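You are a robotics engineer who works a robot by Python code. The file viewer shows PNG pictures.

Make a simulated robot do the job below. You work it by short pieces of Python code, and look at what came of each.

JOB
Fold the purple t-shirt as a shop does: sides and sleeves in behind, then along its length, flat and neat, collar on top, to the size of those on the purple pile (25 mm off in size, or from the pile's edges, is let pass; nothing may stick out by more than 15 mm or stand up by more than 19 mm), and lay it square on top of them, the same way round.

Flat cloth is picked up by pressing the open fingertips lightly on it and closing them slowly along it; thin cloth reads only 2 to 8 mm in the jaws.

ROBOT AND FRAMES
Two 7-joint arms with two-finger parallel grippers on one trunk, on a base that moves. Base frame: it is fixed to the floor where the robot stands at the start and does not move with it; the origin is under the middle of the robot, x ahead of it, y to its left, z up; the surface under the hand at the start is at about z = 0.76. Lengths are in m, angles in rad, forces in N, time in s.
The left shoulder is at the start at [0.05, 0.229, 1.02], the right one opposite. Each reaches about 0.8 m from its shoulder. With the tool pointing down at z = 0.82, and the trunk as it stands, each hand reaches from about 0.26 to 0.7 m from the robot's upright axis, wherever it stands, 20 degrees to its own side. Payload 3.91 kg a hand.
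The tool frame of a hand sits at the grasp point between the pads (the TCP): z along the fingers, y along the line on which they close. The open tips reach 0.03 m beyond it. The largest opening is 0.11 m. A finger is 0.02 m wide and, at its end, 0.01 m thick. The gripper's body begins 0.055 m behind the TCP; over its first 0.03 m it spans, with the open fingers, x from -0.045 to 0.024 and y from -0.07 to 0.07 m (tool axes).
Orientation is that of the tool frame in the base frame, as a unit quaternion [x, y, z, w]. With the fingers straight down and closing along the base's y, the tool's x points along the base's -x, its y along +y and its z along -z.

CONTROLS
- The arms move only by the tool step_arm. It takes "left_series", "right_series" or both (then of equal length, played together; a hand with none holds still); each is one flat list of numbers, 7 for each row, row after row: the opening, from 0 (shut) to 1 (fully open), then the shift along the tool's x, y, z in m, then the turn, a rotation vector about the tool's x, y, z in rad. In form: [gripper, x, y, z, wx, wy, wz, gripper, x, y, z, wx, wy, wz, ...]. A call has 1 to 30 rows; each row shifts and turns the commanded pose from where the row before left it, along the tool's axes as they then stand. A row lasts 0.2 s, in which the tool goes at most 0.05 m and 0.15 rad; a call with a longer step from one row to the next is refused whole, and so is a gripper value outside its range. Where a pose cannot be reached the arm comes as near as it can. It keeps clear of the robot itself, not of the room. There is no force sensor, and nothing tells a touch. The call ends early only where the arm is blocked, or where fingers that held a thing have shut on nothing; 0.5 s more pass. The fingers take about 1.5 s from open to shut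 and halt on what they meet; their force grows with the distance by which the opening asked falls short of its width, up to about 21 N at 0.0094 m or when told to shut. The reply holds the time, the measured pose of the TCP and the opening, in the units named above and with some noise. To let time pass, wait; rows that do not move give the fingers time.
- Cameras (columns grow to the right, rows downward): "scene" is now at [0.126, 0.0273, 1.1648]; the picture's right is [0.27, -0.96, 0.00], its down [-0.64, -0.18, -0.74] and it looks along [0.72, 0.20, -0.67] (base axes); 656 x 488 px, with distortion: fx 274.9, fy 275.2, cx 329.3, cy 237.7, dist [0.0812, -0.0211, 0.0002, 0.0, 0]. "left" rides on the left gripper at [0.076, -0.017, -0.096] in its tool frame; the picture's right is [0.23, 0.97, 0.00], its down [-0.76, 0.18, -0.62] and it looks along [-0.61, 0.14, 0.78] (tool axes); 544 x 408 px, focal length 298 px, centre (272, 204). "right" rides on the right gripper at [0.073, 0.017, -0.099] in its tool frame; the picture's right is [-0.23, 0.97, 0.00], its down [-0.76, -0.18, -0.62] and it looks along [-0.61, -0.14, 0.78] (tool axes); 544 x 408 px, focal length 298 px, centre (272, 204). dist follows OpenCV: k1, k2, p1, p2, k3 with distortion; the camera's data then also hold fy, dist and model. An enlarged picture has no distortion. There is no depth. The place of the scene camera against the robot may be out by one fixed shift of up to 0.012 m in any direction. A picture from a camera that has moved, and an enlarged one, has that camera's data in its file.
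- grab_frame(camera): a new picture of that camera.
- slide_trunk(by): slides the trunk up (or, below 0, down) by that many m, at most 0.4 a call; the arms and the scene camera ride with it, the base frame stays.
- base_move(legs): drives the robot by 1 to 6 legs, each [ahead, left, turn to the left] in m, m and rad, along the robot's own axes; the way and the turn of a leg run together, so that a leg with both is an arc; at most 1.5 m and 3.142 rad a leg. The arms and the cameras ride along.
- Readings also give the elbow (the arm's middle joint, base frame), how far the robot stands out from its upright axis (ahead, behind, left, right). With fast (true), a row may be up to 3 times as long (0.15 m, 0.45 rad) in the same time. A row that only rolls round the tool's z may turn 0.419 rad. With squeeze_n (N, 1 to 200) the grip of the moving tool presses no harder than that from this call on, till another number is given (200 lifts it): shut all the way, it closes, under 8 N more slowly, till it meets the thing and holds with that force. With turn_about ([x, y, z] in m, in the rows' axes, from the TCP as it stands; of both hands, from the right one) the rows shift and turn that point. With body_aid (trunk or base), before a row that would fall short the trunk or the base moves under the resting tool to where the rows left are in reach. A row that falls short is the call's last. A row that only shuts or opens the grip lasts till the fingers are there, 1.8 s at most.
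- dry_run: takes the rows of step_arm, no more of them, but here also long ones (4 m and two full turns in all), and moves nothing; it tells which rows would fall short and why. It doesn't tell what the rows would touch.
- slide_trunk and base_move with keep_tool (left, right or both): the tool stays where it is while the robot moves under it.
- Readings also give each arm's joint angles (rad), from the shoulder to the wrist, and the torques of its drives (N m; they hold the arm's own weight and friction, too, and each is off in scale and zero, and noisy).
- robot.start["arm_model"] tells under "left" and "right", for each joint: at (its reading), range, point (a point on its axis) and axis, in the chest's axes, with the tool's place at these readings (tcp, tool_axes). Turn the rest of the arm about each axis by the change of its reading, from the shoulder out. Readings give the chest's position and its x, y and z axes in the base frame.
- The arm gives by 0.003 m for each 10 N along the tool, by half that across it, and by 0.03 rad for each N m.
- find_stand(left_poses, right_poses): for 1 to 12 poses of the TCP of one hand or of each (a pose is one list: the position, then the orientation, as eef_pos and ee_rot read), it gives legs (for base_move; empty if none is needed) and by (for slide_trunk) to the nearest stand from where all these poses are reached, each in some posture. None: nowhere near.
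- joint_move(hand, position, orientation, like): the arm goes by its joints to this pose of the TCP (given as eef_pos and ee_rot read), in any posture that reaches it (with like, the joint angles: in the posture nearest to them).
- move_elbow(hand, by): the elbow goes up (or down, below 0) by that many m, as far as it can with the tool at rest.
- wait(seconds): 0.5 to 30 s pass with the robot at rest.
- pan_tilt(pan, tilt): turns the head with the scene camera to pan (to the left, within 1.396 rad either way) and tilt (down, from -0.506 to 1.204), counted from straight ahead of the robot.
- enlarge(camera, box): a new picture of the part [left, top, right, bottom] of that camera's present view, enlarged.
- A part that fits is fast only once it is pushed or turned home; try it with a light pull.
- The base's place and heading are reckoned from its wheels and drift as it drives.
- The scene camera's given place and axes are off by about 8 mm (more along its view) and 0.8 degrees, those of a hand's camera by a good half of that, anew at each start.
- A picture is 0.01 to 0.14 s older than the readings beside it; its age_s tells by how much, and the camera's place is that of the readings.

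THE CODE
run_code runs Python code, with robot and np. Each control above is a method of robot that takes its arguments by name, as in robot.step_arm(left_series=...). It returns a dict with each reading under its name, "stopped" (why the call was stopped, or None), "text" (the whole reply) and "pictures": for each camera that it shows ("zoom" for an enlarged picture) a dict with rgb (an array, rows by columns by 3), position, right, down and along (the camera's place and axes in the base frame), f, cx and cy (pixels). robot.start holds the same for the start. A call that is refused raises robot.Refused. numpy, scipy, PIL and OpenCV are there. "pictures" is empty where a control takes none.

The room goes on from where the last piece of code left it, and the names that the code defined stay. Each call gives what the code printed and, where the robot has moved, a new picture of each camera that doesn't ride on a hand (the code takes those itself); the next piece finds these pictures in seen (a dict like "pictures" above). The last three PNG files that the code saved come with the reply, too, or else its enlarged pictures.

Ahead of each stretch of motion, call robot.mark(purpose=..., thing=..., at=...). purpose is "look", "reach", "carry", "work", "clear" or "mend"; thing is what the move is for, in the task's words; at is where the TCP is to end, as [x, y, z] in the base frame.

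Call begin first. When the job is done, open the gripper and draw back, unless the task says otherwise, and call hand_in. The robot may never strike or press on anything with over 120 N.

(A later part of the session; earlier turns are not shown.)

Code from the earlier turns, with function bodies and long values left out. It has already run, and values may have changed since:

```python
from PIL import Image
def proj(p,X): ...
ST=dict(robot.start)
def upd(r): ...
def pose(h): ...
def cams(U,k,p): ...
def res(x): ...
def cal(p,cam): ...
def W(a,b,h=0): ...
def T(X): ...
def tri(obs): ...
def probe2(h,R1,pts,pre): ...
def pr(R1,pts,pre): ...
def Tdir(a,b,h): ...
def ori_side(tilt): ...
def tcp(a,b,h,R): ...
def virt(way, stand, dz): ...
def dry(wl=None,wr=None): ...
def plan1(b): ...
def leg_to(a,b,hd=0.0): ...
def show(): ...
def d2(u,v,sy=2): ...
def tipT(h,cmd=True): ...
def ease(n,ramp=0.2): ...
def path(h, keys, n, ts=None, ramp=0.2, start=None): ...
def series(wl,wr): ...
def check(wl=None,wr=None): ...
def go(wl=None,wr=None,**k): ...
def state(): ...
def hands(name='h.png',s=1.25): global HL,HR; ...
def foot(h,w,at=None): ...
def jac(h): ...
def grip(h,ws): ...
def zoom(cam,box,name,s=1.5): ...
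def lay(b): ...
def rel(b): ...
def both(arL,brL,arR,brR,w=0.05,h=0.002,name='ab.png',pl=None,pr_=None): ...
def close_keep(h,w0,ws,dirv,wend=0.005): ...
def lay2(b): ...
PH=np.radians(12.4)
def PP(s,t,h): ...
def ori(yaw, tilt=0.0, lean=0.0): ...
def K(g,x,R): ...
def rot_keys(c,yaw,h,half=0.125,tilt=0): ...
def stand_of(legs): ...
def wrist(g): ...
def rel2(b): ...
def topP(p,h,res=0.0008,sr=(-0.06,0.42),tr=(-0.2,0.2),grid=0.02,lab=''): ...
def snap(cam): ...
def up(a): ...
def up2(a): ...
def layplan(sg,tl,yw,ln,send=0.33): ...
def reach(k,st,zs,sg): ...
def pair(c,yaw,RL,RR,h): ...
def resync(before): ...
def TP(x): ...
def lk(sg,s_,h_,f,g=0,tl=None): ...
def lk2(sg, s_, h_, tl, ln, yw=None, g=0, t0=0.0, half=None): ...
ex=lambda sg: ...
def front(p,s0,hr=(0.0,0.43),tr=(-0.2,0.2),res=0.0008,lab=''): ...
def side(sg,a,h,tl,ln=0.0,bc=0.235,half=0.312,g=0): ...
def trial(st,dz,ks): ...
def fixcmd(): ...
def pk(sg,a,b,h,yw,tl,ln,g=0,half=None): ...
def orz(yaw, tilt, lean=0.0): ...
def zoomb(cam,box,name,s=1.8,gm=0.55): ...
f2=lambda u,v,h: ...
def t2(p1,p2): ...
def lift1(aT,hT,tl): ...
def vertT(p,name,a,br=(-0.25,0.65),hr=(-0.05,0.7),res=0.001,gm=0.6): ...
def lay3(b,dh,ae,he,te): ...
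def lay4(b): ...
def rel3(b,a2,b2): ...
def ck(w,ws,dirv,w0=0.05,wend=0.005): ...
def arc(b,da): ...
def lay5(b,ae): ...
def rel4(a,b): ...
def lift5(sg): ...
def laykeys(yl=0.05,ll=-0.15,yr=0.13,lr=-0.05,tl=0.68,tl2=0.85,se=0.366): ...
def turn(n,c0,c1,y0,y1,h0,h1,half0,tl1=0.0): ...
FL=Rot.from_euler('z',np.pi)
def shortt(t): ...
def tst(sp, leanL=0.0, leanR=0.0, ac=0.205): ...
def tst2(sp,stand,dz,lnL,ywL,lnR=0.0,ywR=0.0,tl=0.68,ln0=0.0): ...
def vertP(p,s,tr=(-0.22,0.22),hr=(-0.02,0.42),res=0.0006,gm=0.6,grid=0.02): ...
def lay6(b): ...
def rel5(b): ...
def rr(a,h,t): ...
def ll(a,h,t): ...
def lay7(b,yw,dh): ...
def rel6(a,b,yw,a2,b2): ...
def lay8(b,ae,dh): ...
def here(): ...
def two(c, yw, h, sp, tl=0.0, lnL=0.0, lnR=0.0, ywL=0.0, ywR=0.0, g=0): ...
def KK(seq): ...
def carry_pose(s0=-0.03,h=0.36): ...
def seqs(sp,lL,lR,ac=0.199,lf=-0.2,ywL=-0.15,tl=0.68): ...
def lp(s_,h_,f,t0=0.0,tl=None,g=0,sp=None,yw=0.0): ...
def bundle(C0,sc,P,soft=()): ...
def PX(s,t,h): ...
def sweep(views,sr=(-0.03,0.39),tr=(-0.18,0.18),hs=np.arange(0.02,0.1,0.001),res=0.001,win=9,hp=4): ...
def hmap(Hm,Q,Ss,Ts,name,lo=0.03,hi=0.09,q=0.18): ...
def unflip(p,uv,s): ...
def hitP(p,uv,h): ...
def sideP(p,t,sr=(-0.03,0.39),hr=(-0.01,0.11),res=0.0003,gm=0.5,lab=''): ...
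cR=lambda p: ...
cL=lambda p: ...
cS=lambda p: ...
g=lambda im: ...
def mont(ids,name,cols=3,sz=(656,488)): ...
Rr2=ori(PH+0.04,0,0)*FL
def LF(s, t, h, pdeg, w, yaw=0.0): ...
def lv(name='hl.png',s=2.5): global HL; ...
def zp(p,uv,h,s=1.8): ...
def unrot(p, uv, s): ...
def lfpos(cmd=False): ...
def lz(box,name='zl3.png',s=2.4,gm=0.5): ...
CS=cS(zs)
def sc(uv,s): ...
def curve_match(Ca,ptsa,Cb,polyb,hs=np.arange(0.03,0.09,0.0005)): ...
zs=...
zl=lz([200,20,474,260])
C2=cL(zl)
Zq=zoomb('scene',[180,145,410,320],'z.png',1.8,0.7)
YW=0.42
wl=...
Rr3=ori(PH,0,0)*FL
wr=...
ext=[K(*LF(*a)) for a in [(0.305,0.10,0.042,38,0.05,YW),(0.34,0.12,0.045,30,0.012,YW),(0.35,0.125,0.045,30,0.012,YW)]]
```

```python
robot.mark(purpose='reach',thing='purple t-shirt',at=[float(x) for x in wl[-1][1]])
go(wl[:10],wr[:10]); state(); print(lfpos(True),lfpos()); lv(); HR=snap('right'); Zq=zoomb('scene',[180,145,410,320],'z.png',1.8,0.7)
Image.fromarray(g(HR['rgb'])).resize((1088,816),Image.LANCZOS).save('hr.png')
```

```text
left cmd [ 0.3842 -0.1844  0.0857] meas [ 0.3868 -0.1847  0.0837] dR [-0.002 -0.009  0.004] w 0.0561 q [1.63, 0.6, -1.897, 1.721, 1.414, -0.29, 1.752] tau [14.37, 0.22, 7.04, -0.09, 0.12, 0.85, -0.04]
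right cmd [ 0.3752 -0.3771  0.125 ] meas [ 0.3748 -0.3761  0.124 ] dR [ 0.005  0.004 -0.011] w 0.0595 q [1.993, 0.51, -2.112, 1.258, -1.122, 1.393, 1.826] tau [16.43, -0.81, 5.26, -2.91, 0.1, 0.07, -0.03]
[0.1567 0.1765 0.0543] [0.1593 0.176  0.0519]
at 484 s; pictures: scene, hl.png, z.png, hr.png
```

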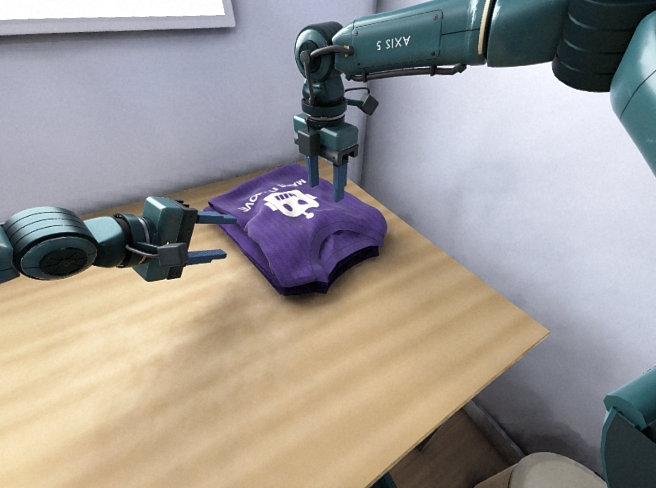

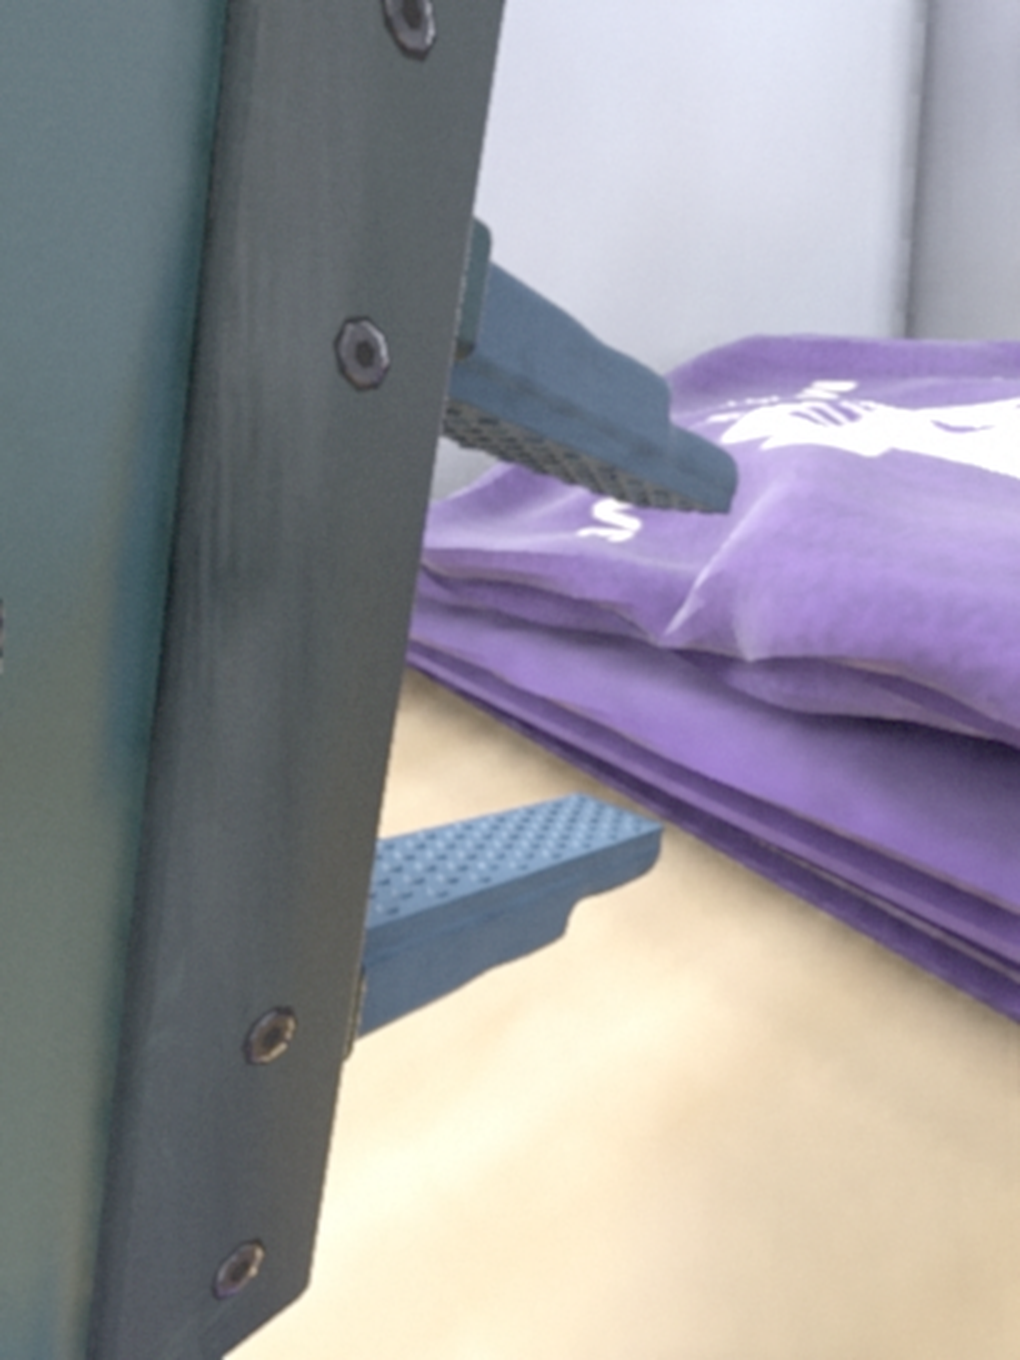

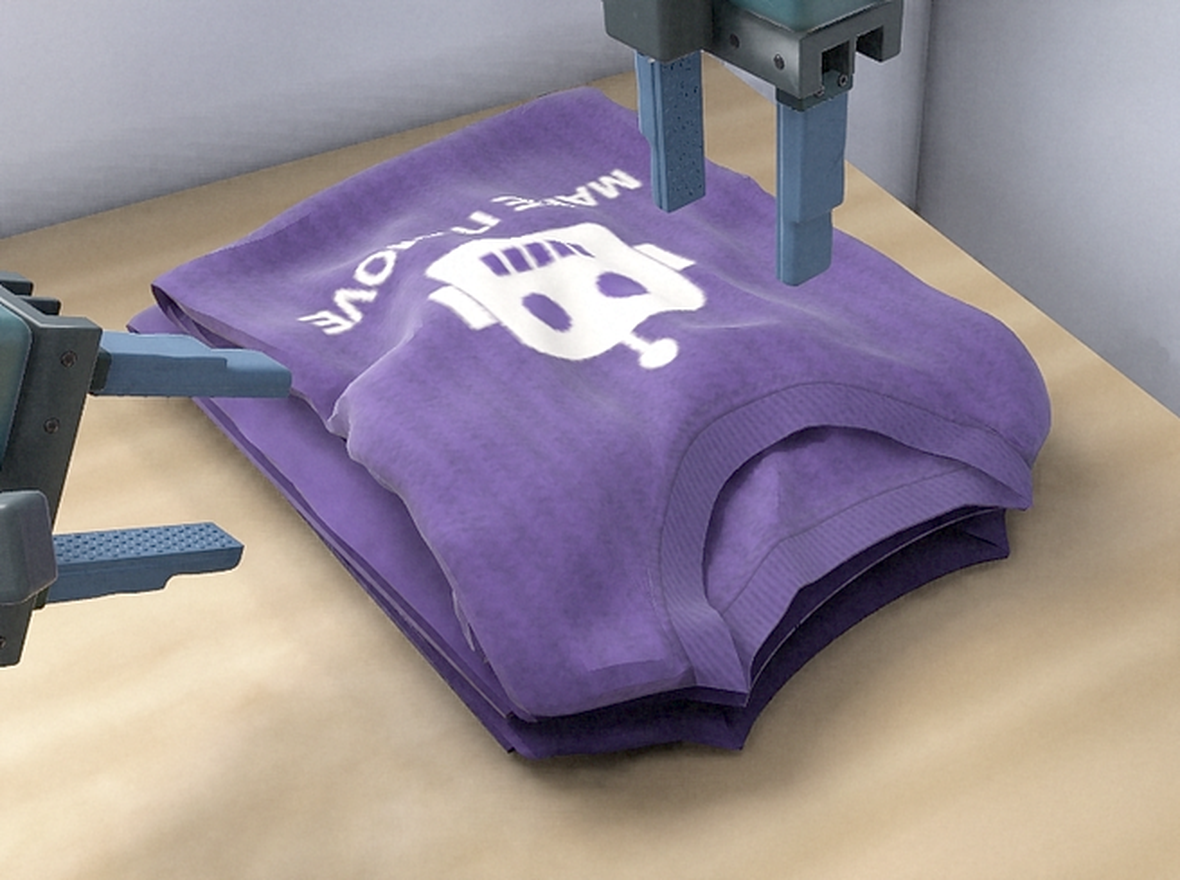

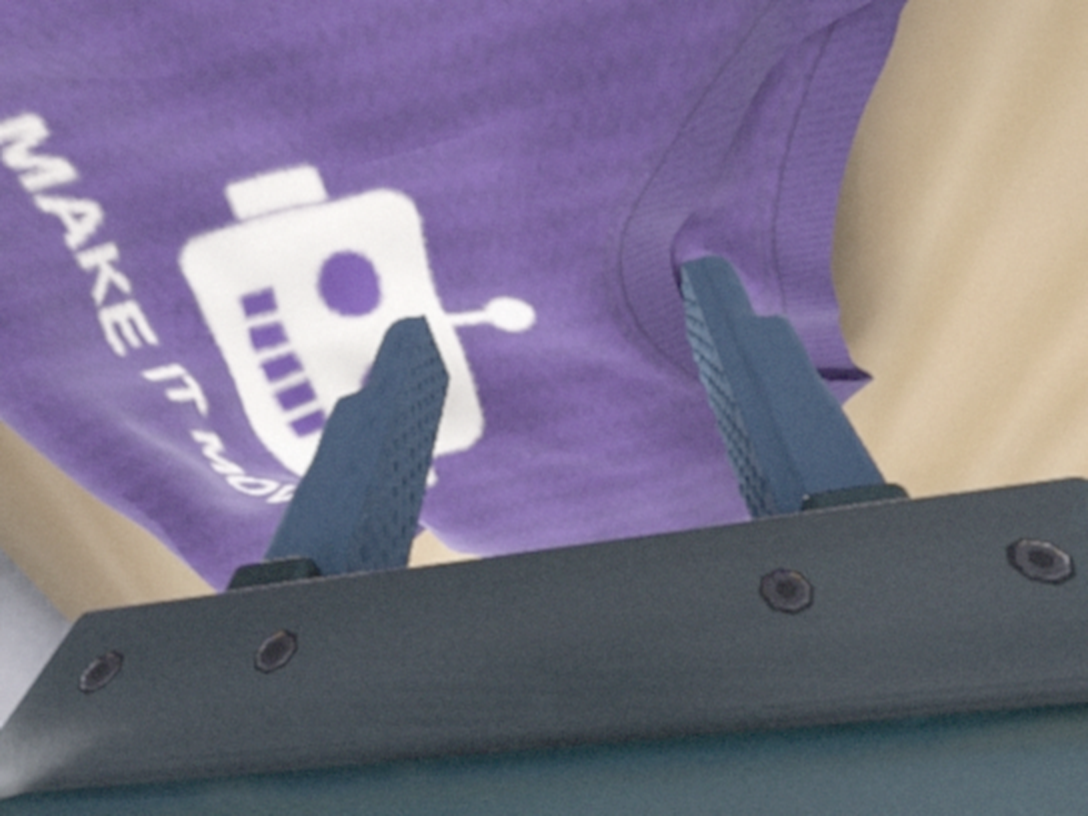

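```python
for n,uv in dict(a=(455,600),b=(470,650),sh=(520,712)).items(): print(n,[zp(Zq,uv,h).round(3) for h in (0.044,0.052)])
wl2=path('left',[LF(0.235,0.170,0.053,36,0.055,YW*0.75),LF(0.287,0.143,0.047,41,0.052,YW)],14,ts=[0.5,1.0],ramp=0.25)
wr2=path('right',[(0.02,PP(0.066,0.085,0.11),Rr3),(0.010,PP(0.061,0.112,0.08),Rr3),(0.010,PP(0.060,0.114,0.051),Rr3)],14,ts=[0.5,0.76,1.0],ramp=0.25)
if check(wl2,wr2):
    robot.mark(purpose='reach',thing='purple t-shirt',at=[float(x) for x in wl2[-1][1]])
    go(wl2,wr2); state(); print(lfpos(True),lfpos()); lv(); HR=snap('right'); Zq=zoomb('scene',[180,145,410,320],'z.png',1.8,0.7)
    Image.fromarray(g(HR['rgb'])).resize((1088,816),Image.LANCZOS).save('hr.png')
```

```text
a [array([0.091, 0.121, 0.044]), array([0.084, 0.124, 0.052])]
b [array([0.067, 0.13 , 0.044]), array([0.061, 0.133, 0.052])]
sh [array([0.033, 0.133, 0.044]), array([0.028, 0.136, 0.052])]
left_series 14 max step 0.0143 0.028
right_series 14 max step 0.0238 0.0
every row is in reach
left cmd [ 0.525  -0.1891  0.0742] meas [ 0.5278 -0.1881  0.0732] dR [-0.002 -0.008  0.003] w 0.053 q [1.573, 0.302, -1.812, 1.084, 1.735, -0.506, 1.499] tau [16.91, 0.59, 6.76, -0.79, 0.22, 0.8, -0.06]
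right cmd [ 0.2955 -0.2472  0.051 ] meas [ 0.294  -0.2467  0.0512] dR [ 0.005  0.007 -0.011] w 0.0102 q [1.981, 0.382, -2.154, 1.672, -1.208, 1.143, 2.316] tau [13.92, -0.19, 4.49, -1.65, 0.05, -0.1, 0.04]
[0.287 0.143 0.047] [0.2899 0.1438 0.0457]
at 487 s; pictures: scene, hl.png, z.png, hr.png
```

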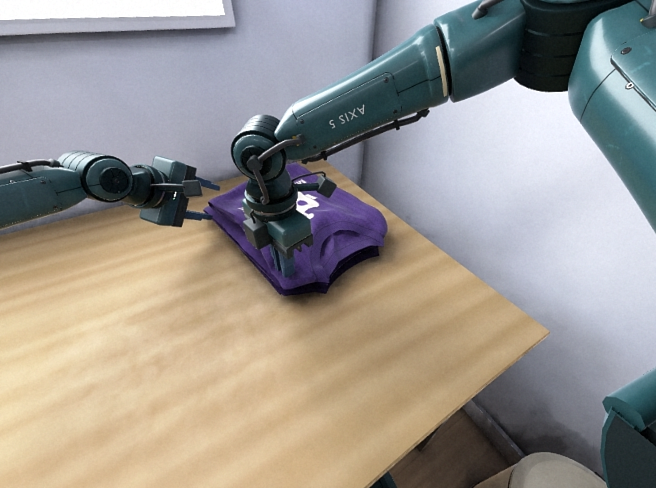

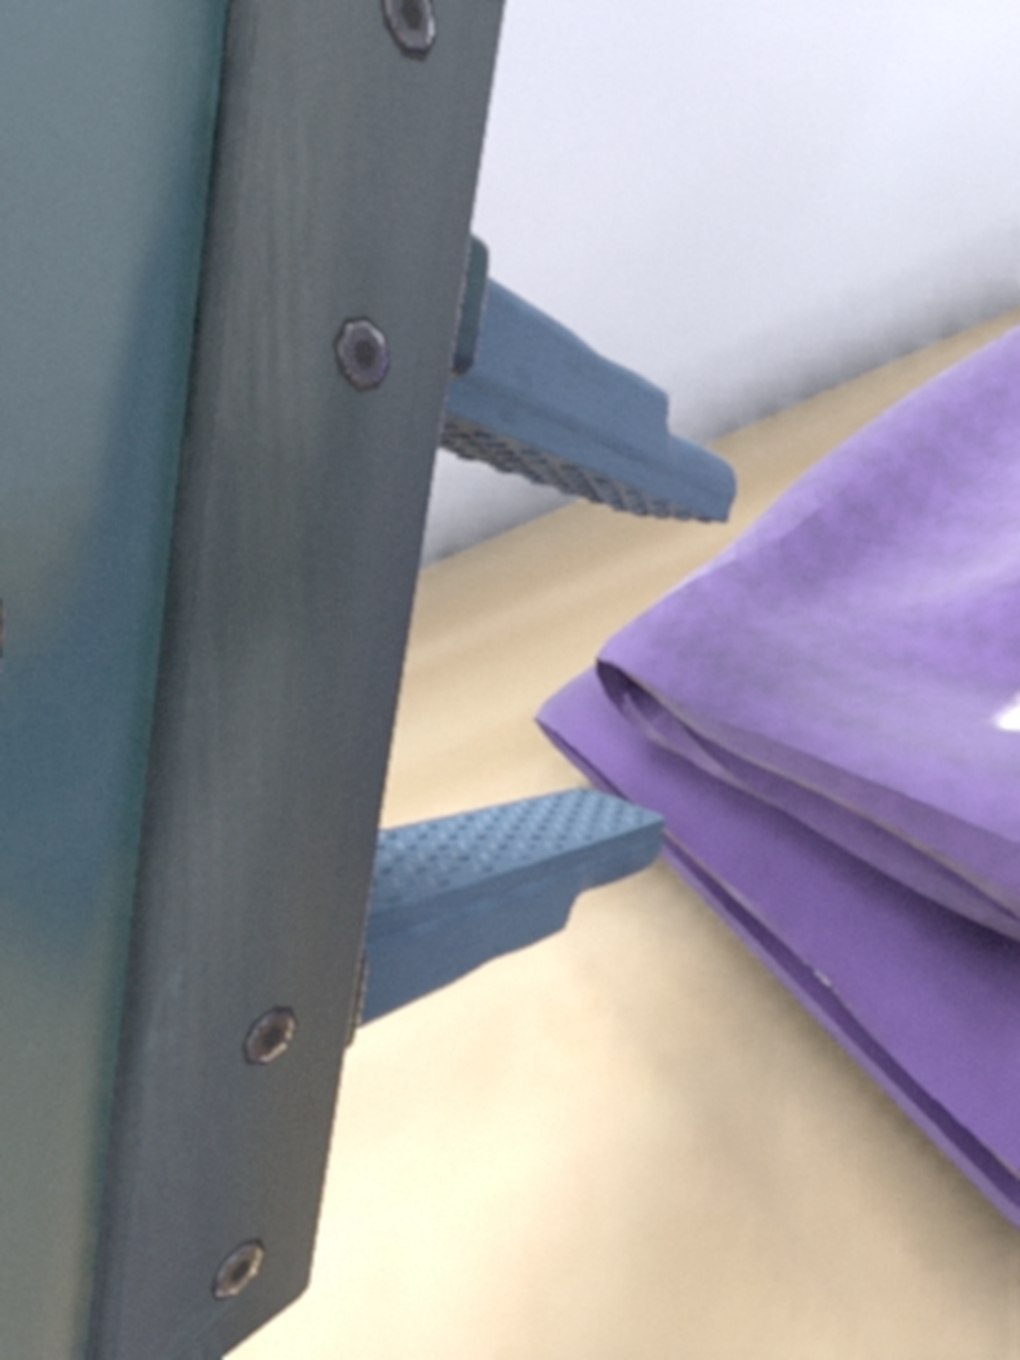

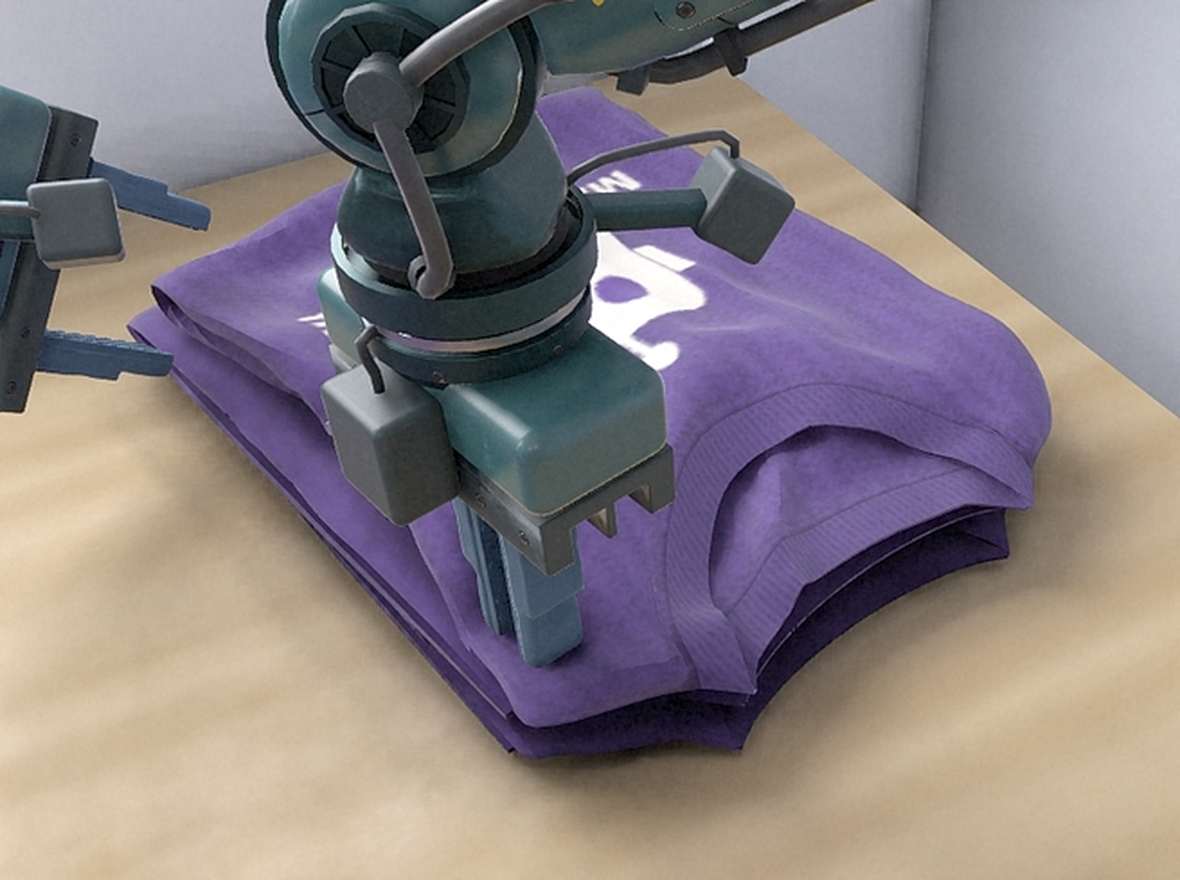

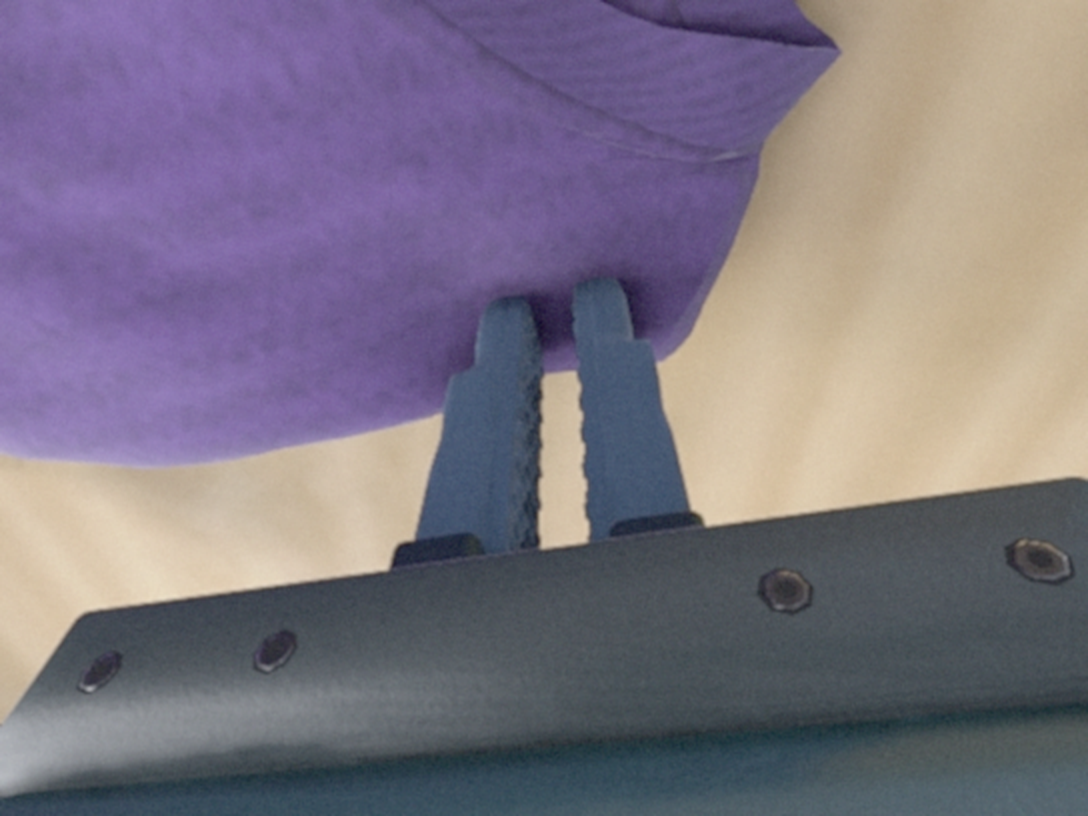

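```python
zl=lz([240,10,420,210]); C2=cL(zl); zs=zoomb('scene',[198,190,262,238],'zs.png',2.0,0.5); CS=cS(zs)
```

```text
at 487 s; pictures: zl3.png, zs.png
```

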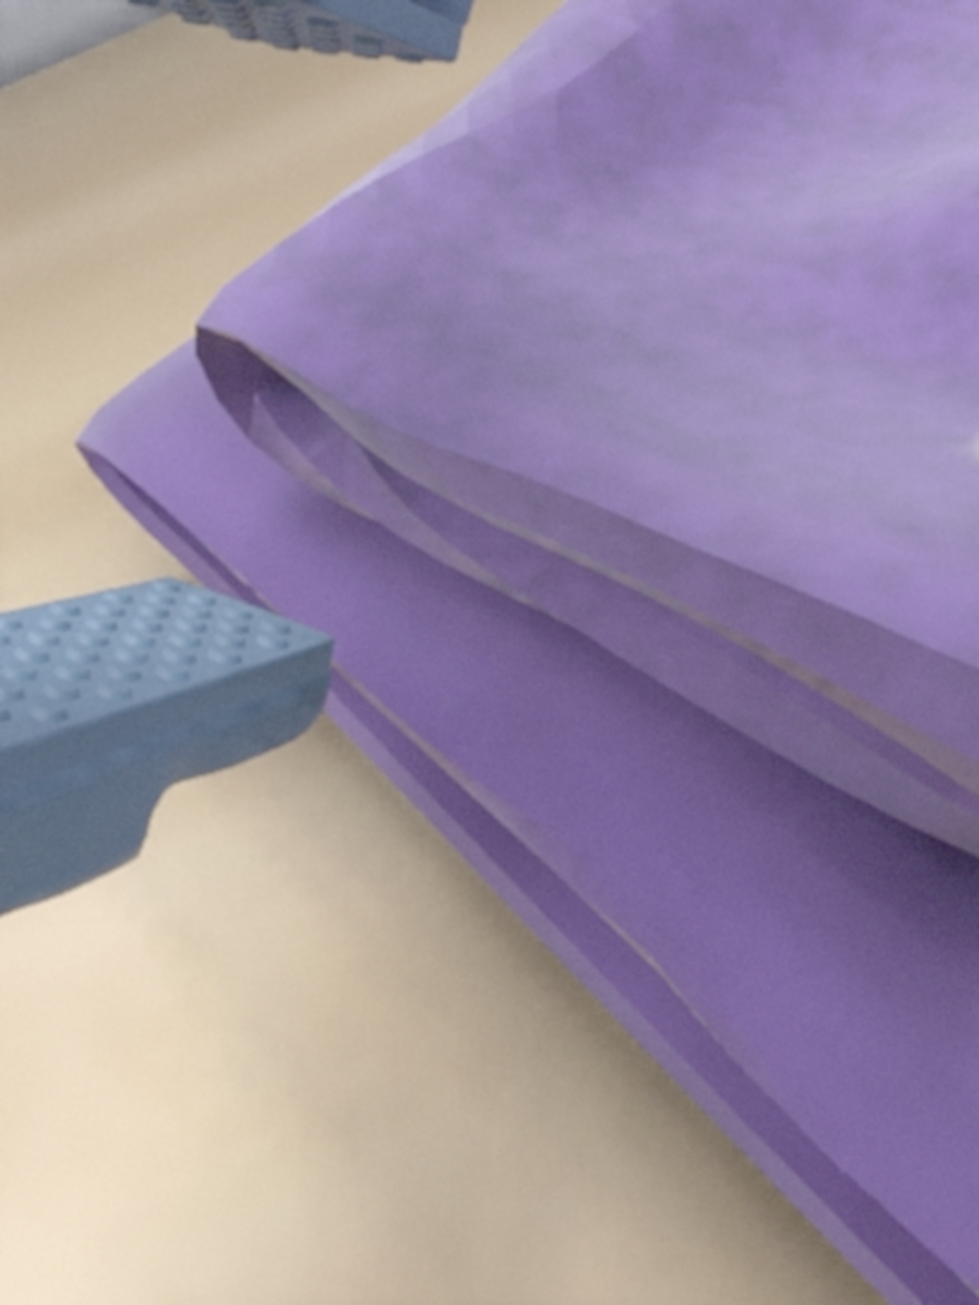

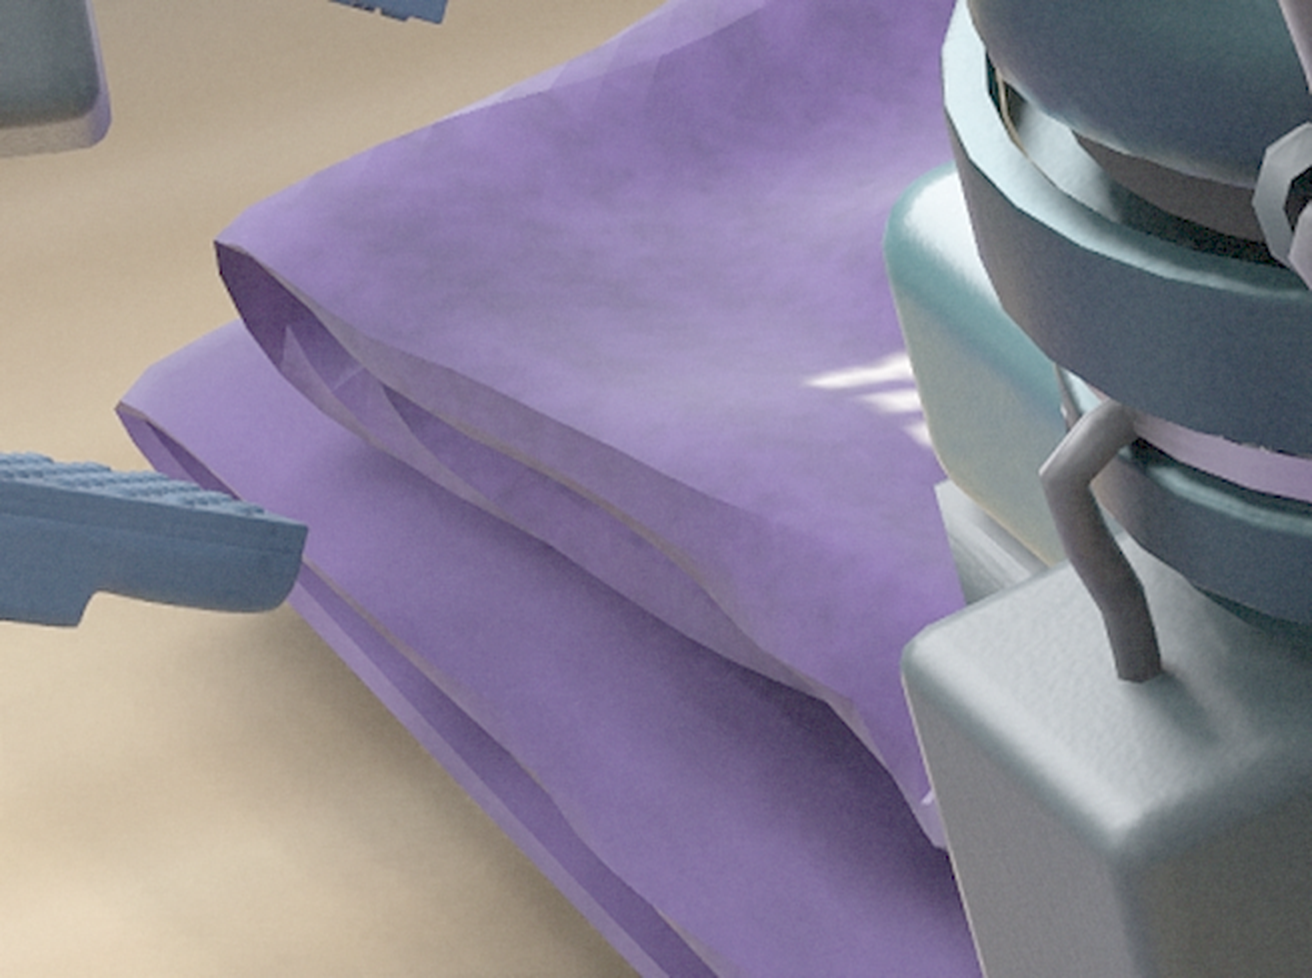

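```python
for n,a,b in [('apex',(198,326),(217,241)),('pile',(78,444),(116,407)),('inner',(256,393),(290,323)),('tipnear',(333,641),(308,526))]:
    X,e=tri([(C2,np.array(unrot(zl,a,2.4))),(CS,sc(b,2.0))]); print(n,TP(T(X)).round(4),e)
for n,uv in dict(apex=(198,326),a=(200,365),b=(248,437),c=(320,492),d=(430,553),e=(560,622),f=(760,745),g=(975,858)).items(): print(n,[hitP(C2,unrot(zl,uv,2.4),h).round(4) for h in(0.043,0.048,0.055,0.06)])
print('pile',[hitP(C2,unrot(zl,(78,444),2.4),h).round(4) for h in(0.024,0.028)])
p_,R_=pose('left'); w=ST['left_gripper_width']
for q in [(0.01,w/2,0.03),(-0.01,w/2,0.03)]:
    X=p_+R_.apply(q); uv=proj(C2,X); H_=zl['rgb'].shape[0]; print(q,TP(T(X)).round(4),((H_-1-uv[1]+0.5)*2.4).round(),((uv[0]+0.5)*2.4).round())
```

```text
apex [0.3005 0.1306 0.077 ] [array([-5.1, -2.9]), array([-3.7,  5.1])]
pile [0.3283 0.1387 0.0457] [array([-0.9, -1.5]), array([-2.2,  1. ])]
inner [0.3025 0.1257 0.0634] [array([-4.3, -2.9]), array([-3.9,  4.6])]
tipnear [0.276  0.1374 0.0577] [array([-2.3, -2.7]), array([-3.1,  2.2])]
apex [array([0.3385, 0.1155, 0.043 ]), array([0.3328, 0.1179, 0.048 ]), array([0.3248, 0.1213, 0.055 ]), array([0.319 , 0.1238, 0.06  ])]
a [array([0.3319, 0.1196, 0.043 ]), array([0.3265, 0.1218, 0.048 ]), array([0.3188, 0.125 , 0.055 ]), array([0.3133, 0.1273, 0.06  ])]
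b [array([0.3168, 0.1226, 0.043 ]), array([0.3119, 0.1248, 0.048 ]), array([0.3052, 0.1277, 0.055 ]), array([0.3003, 0.1299, 0.06  ])]
c [array([0.3037, 0.1219, 0.043 ]), array([0.2994, 0.124 , 0.048 ]), array([0.2934, 0.1271, 0.055 ]), array([0.2891, 0.1292, 0.06  ])]
d [array([0.2887, 0.1189, 0.043 ]), array([0.285 , 0.1211, 0.048 ]), array([0.2799, 0.1244, 0.055 ]), array([0.2762, 0.1267, 0.06  ])]
e [array([0.2736, 0.1155, 0.043 ]), array([0.2706, 0.118 , 0.048 ]), array([0.2664, 0.1214, 0.055 ]), array([0.2633, 0.1238, 0.06  ])]
f [array([0.2531, 0.1125, 0.043 ]), array([0.2509, 0.1151, 0.048 ]), array([0.2479, 0.1187, 0.055 ]), array([0.2457, 0.1212, 0.06  ])]
g [array([0.2364, 0.1086, 0.043 ]), array([0.2349, 0.1113, 0.048 ]), array([0.2328, 0.1151, 0.055 ]), array([0.2314, 0.1179, 0.06  ])]
pile [array([0.3519, 0.1328, 0.024 ]), array([0.3475, 0.134 , 0.028 ])]
(0.01, 0.0265, 0.03) [0.2834 0.1337 0.0531] 331.0 597.0
(-0.01, 0.0265, 0.03) [0.3017 0.1419 0.0533] 160.0 536.0
at 487 s; pictures: none, as the robot has not moved
```

```python
wl=path('left',[LF(0.290,0.126,0.0485,40,0.048,YW),LF(0.2945,0.114,0.0485,38,0.045,YW),LF(0.296,0.1105,0.0435,38,0.045,YW)],10,ramp=0.25)
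wr=path('right',[(0.010,PP(0.060,0.114,0.0495),Rr3)],10)
if check(wl,wr):
    robot.mark(purpose='work',thing='purple t-shirt',at=[float(x) for x in wl[-1][1]])
    go(wl,wr); state(); print(lfpos(True),lfpos()); zl=lz([220,10,440,230]); C2=cL(zl); zs=zoomb('scene',[198,190,262,238],'zs.png',2.0,0.5); CS=cS(zs)
```

```text
left_series 10 max step 0.0042 0.011
right_series 10 max step 0.0002 0.0
every row is in reach
left cmd [ 0.5386 -0.216   0.0691] meas [ 0.5415 -0.2151  0.0691] dR [ 0.001 -0.012  0.002] w 0.044 q [1.515, 0.213, -1.761, 0.949, 1.745, -0.471, 1.435] tau [16.58, 0.44, 5.89, -0.63, 0.17, 0.6, -0.08]
right cmd [ 0.2955 -0.2472  0.0495] meas [ 0.2941 -0.2467  0.0504] dR [ 0.005  0.007 -0.011] w 0.0102 q [1.979, 0.38, -2.155, 1.672, -1.211, 1.14, 2.318] tau [13.14, -0.34, 4.17, -1.61, 0.14, -0.07, 0.04]
[0.296  0.1105 0.0435] [0.2992 0.1105 0.0438]
at 490 s; pictures: scene, zl3.png, zs.png
```

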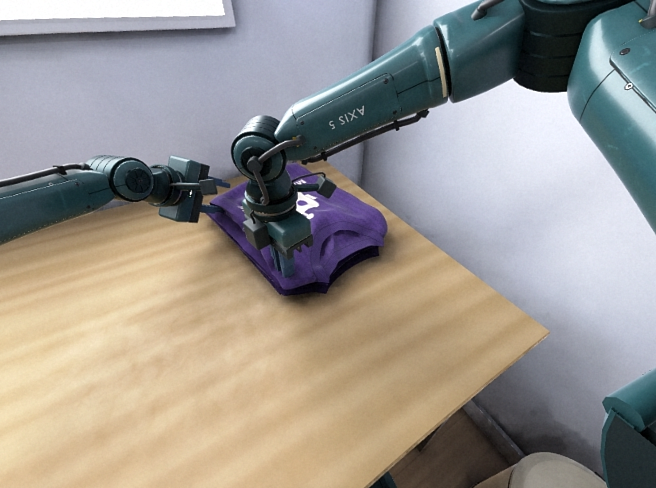

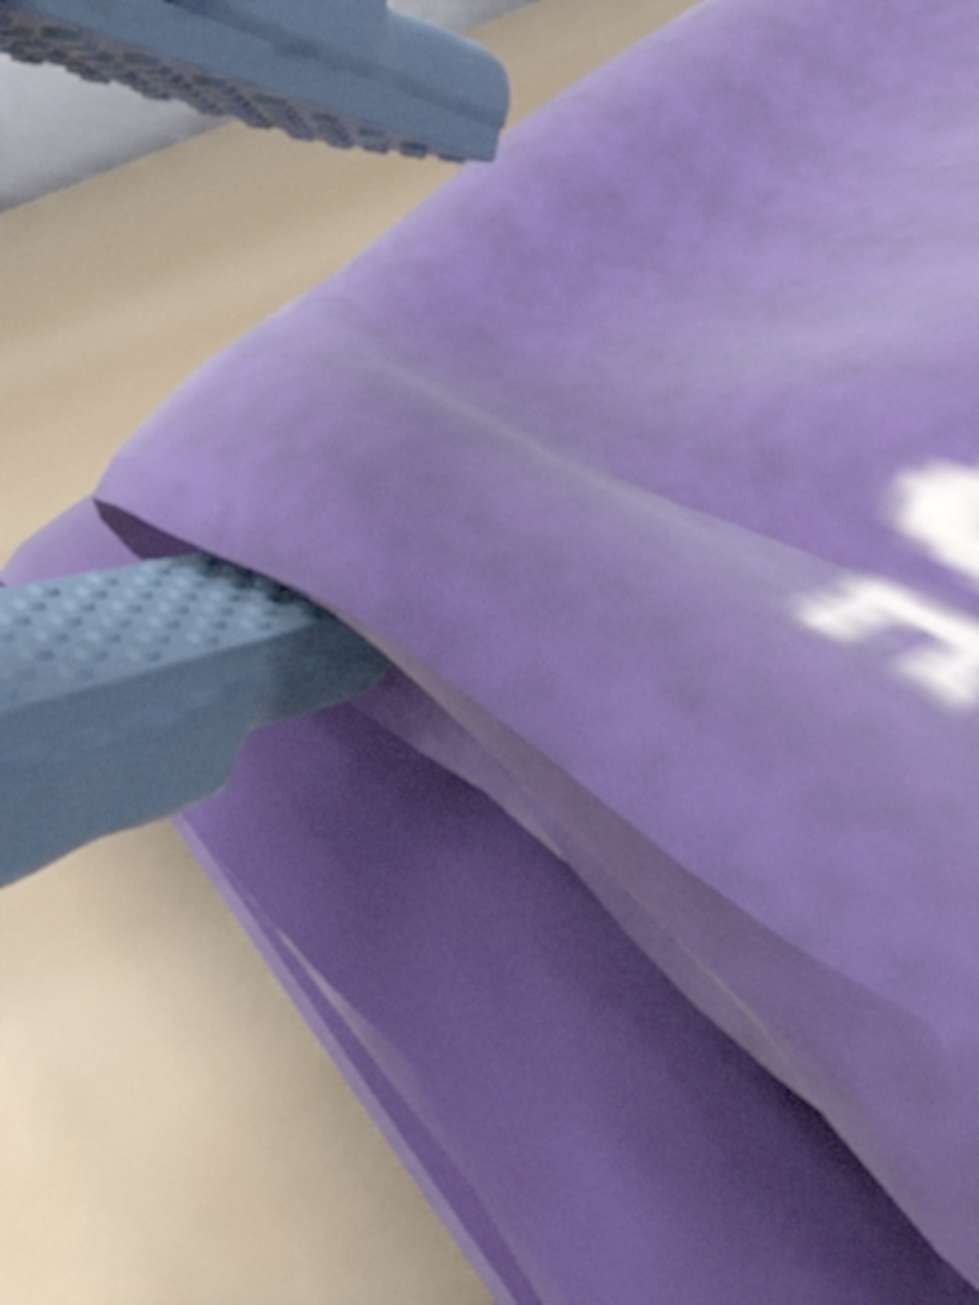

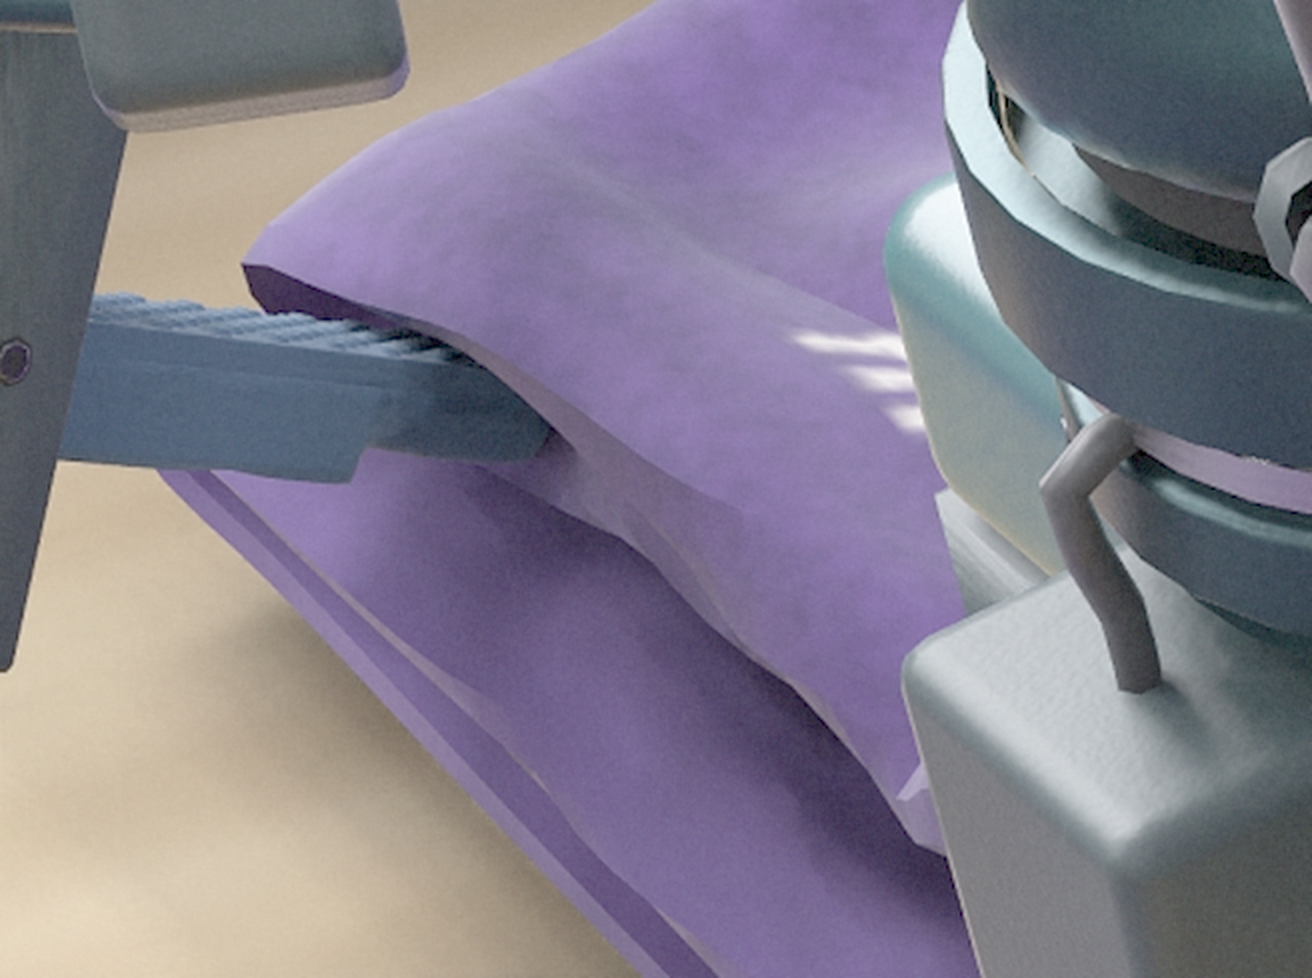

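```python
ws=[0.041,0.036,0.031,0.026,0.021,0.016,0.011,0.007,0.003,0.0,0.0]
wl=[]
wprev=0.045
for w_ in ws:
    weff=max((w_+wprev)/2 if False else w_,0.004); k=LF(0.296,0.1105,0.0437,38,weff,YW); wl.append((w_/0.11,tcp(*k[1],k[2]),k[2])); wprev=w_
robot.mark(purpose='work',thing='purple t-shirt',at=[float(x) for x in tcp(*LF(0.326,0.126,0.0437,34,0.004,YW)[1:])] if False else [float(x) for x in tcp(*LF(0.326,0.126,0.0437,34,0.004,YW)[1],LF(0.326,0.126,0.0437,34,0.004,YW)[2])])
if check(wl):
    go(wl); state(); print(lfpos()); zl=lz([200,10,420,230]); C2=cL(zl)
```

```text
left_series 11 max step 0.0025 0.0
every row is in reach
left cmd [ 0.5311 -0.2059  0.0532] meas [ 0.534  -0.2054  0.0538] dR [ 0.006 -0.012  0.001] w 0.0043 q [1.501, 0.257, -1.787, 1.019, 1.698, -0.424, 1.484] tau [15.26, 1.85, 4.81, -0.29, 0.09, 0.11, -0.02]
right cmd [ 0.2955 -0.2472  0.0495] meas [ 0.2941 -0.2467  0.0503] dR [ 0.005  0.007 -0.011] w 0.0102 q [1.979, 0.38, -2.155, 1.672, -1.211, 1.14, 2.318] tau [13.18, 0.05, 3.71, -1.64, 0.11, -0.06, -0.03]
[0.2989 0.1103 0.0442]
at 493 s; pictures: scene, zl3.png
```

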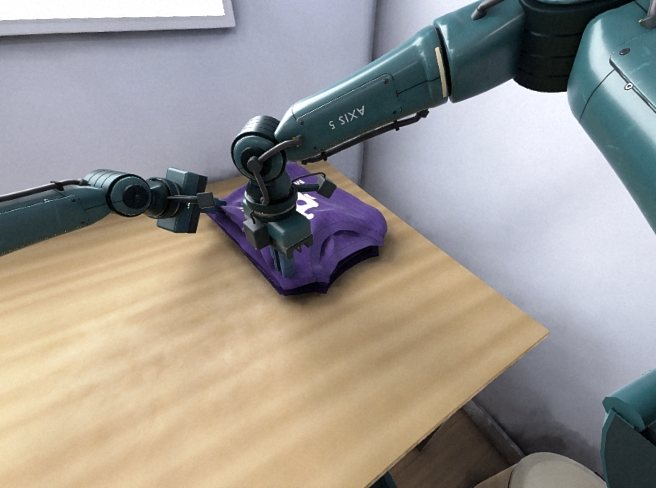

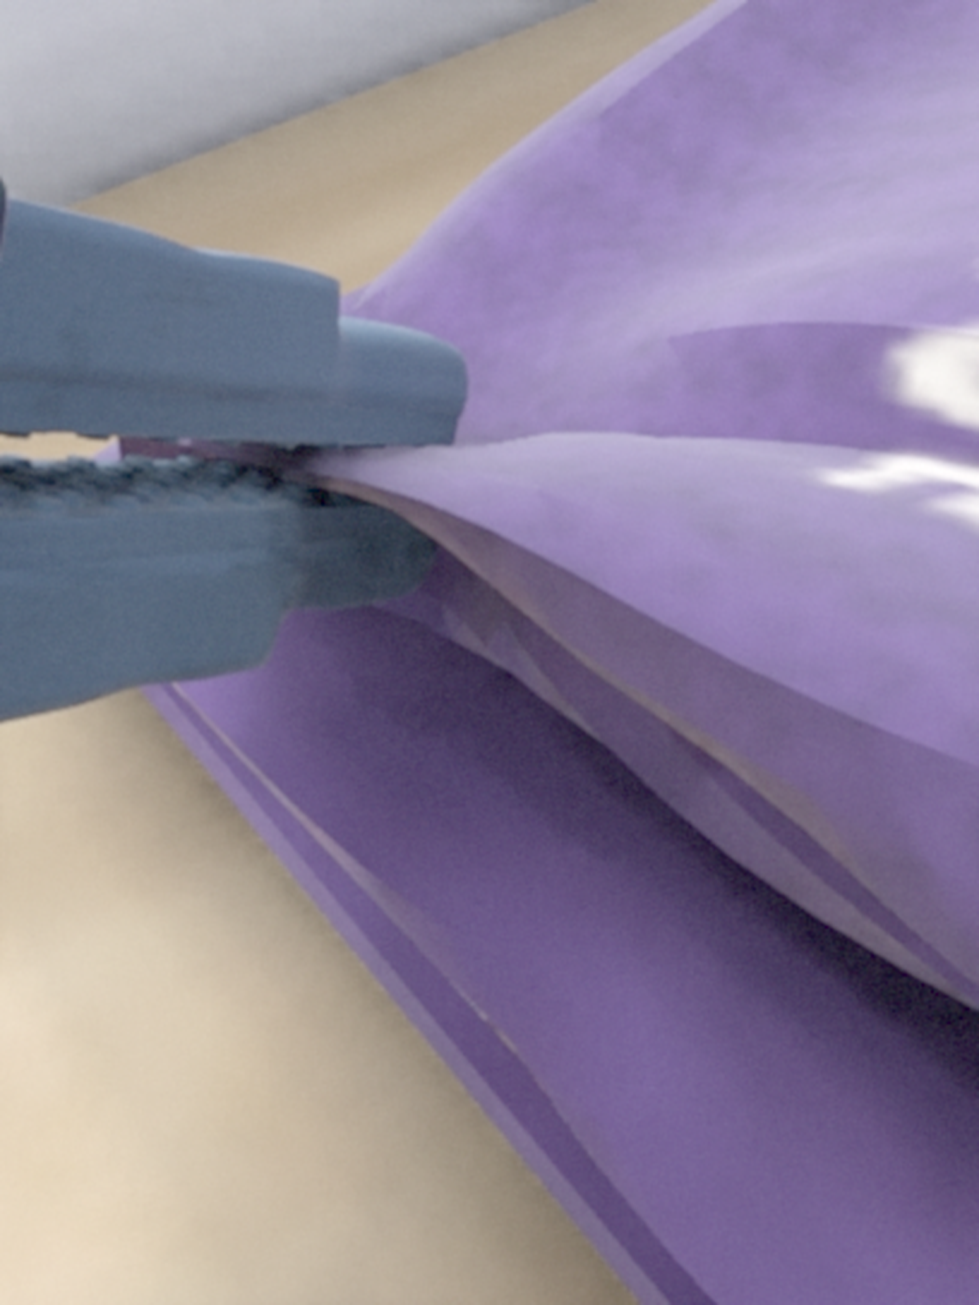

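```python
def LFc(s,t,h,p,yaw): k=LF(s,t,h,p,0.004,yaw); return (0.0,k[1],k[2])
wl=path('left',[LFc(0.321,0.1235,0.0443,35,YW)],10,ramp=0.3)
robot.mark(purpose='work',thing='purple t-shirt',at=[float(x) for x in wl[-1][1]])
if check(wl):
    go(wl); state(); print(lfpos()); lv(); Zq=zoomb('scene',[180,145,410,320],'z.png',1.8,0.7); HR=snap('right')
    Image.fromarray(g(HR['rgb'])).resize((1088,816),Image.LANCZOS).save('hr.png')
```

```text
left_series 10 max step 0.0036 0.007
every row is in reach
left cmd [ 0.5524 -0.1874  0.0541] meas [ 0.5545 -0.1863  0.0539] dR [ 0.003 -0.006  0.002] w 0.0043 q [1.426, 0.281, -1.663, 0.939, 1.796, -0.438, 1.251] tau [16.48, 2.09, 5.34, -1.03, -0.02, 0.54, -0.03]
right cmd [ 0.2955 -0.2472  0.0495] meas [ 0.2943 -0.2465  0.0504] dR [ 0.007  0.007 -0.011] w 0.0102 q [1.979, 0.38, -2.155, 1.672, -1.211, 1.14, 2.318] tau [13.53, 0.13, 3.84, -1.63, 0.17, 0.07, 0.02]
[0.3232 0.1242 0.0439]
at 495 s; pictures: scene, hl.png, z.png, hr.png
```

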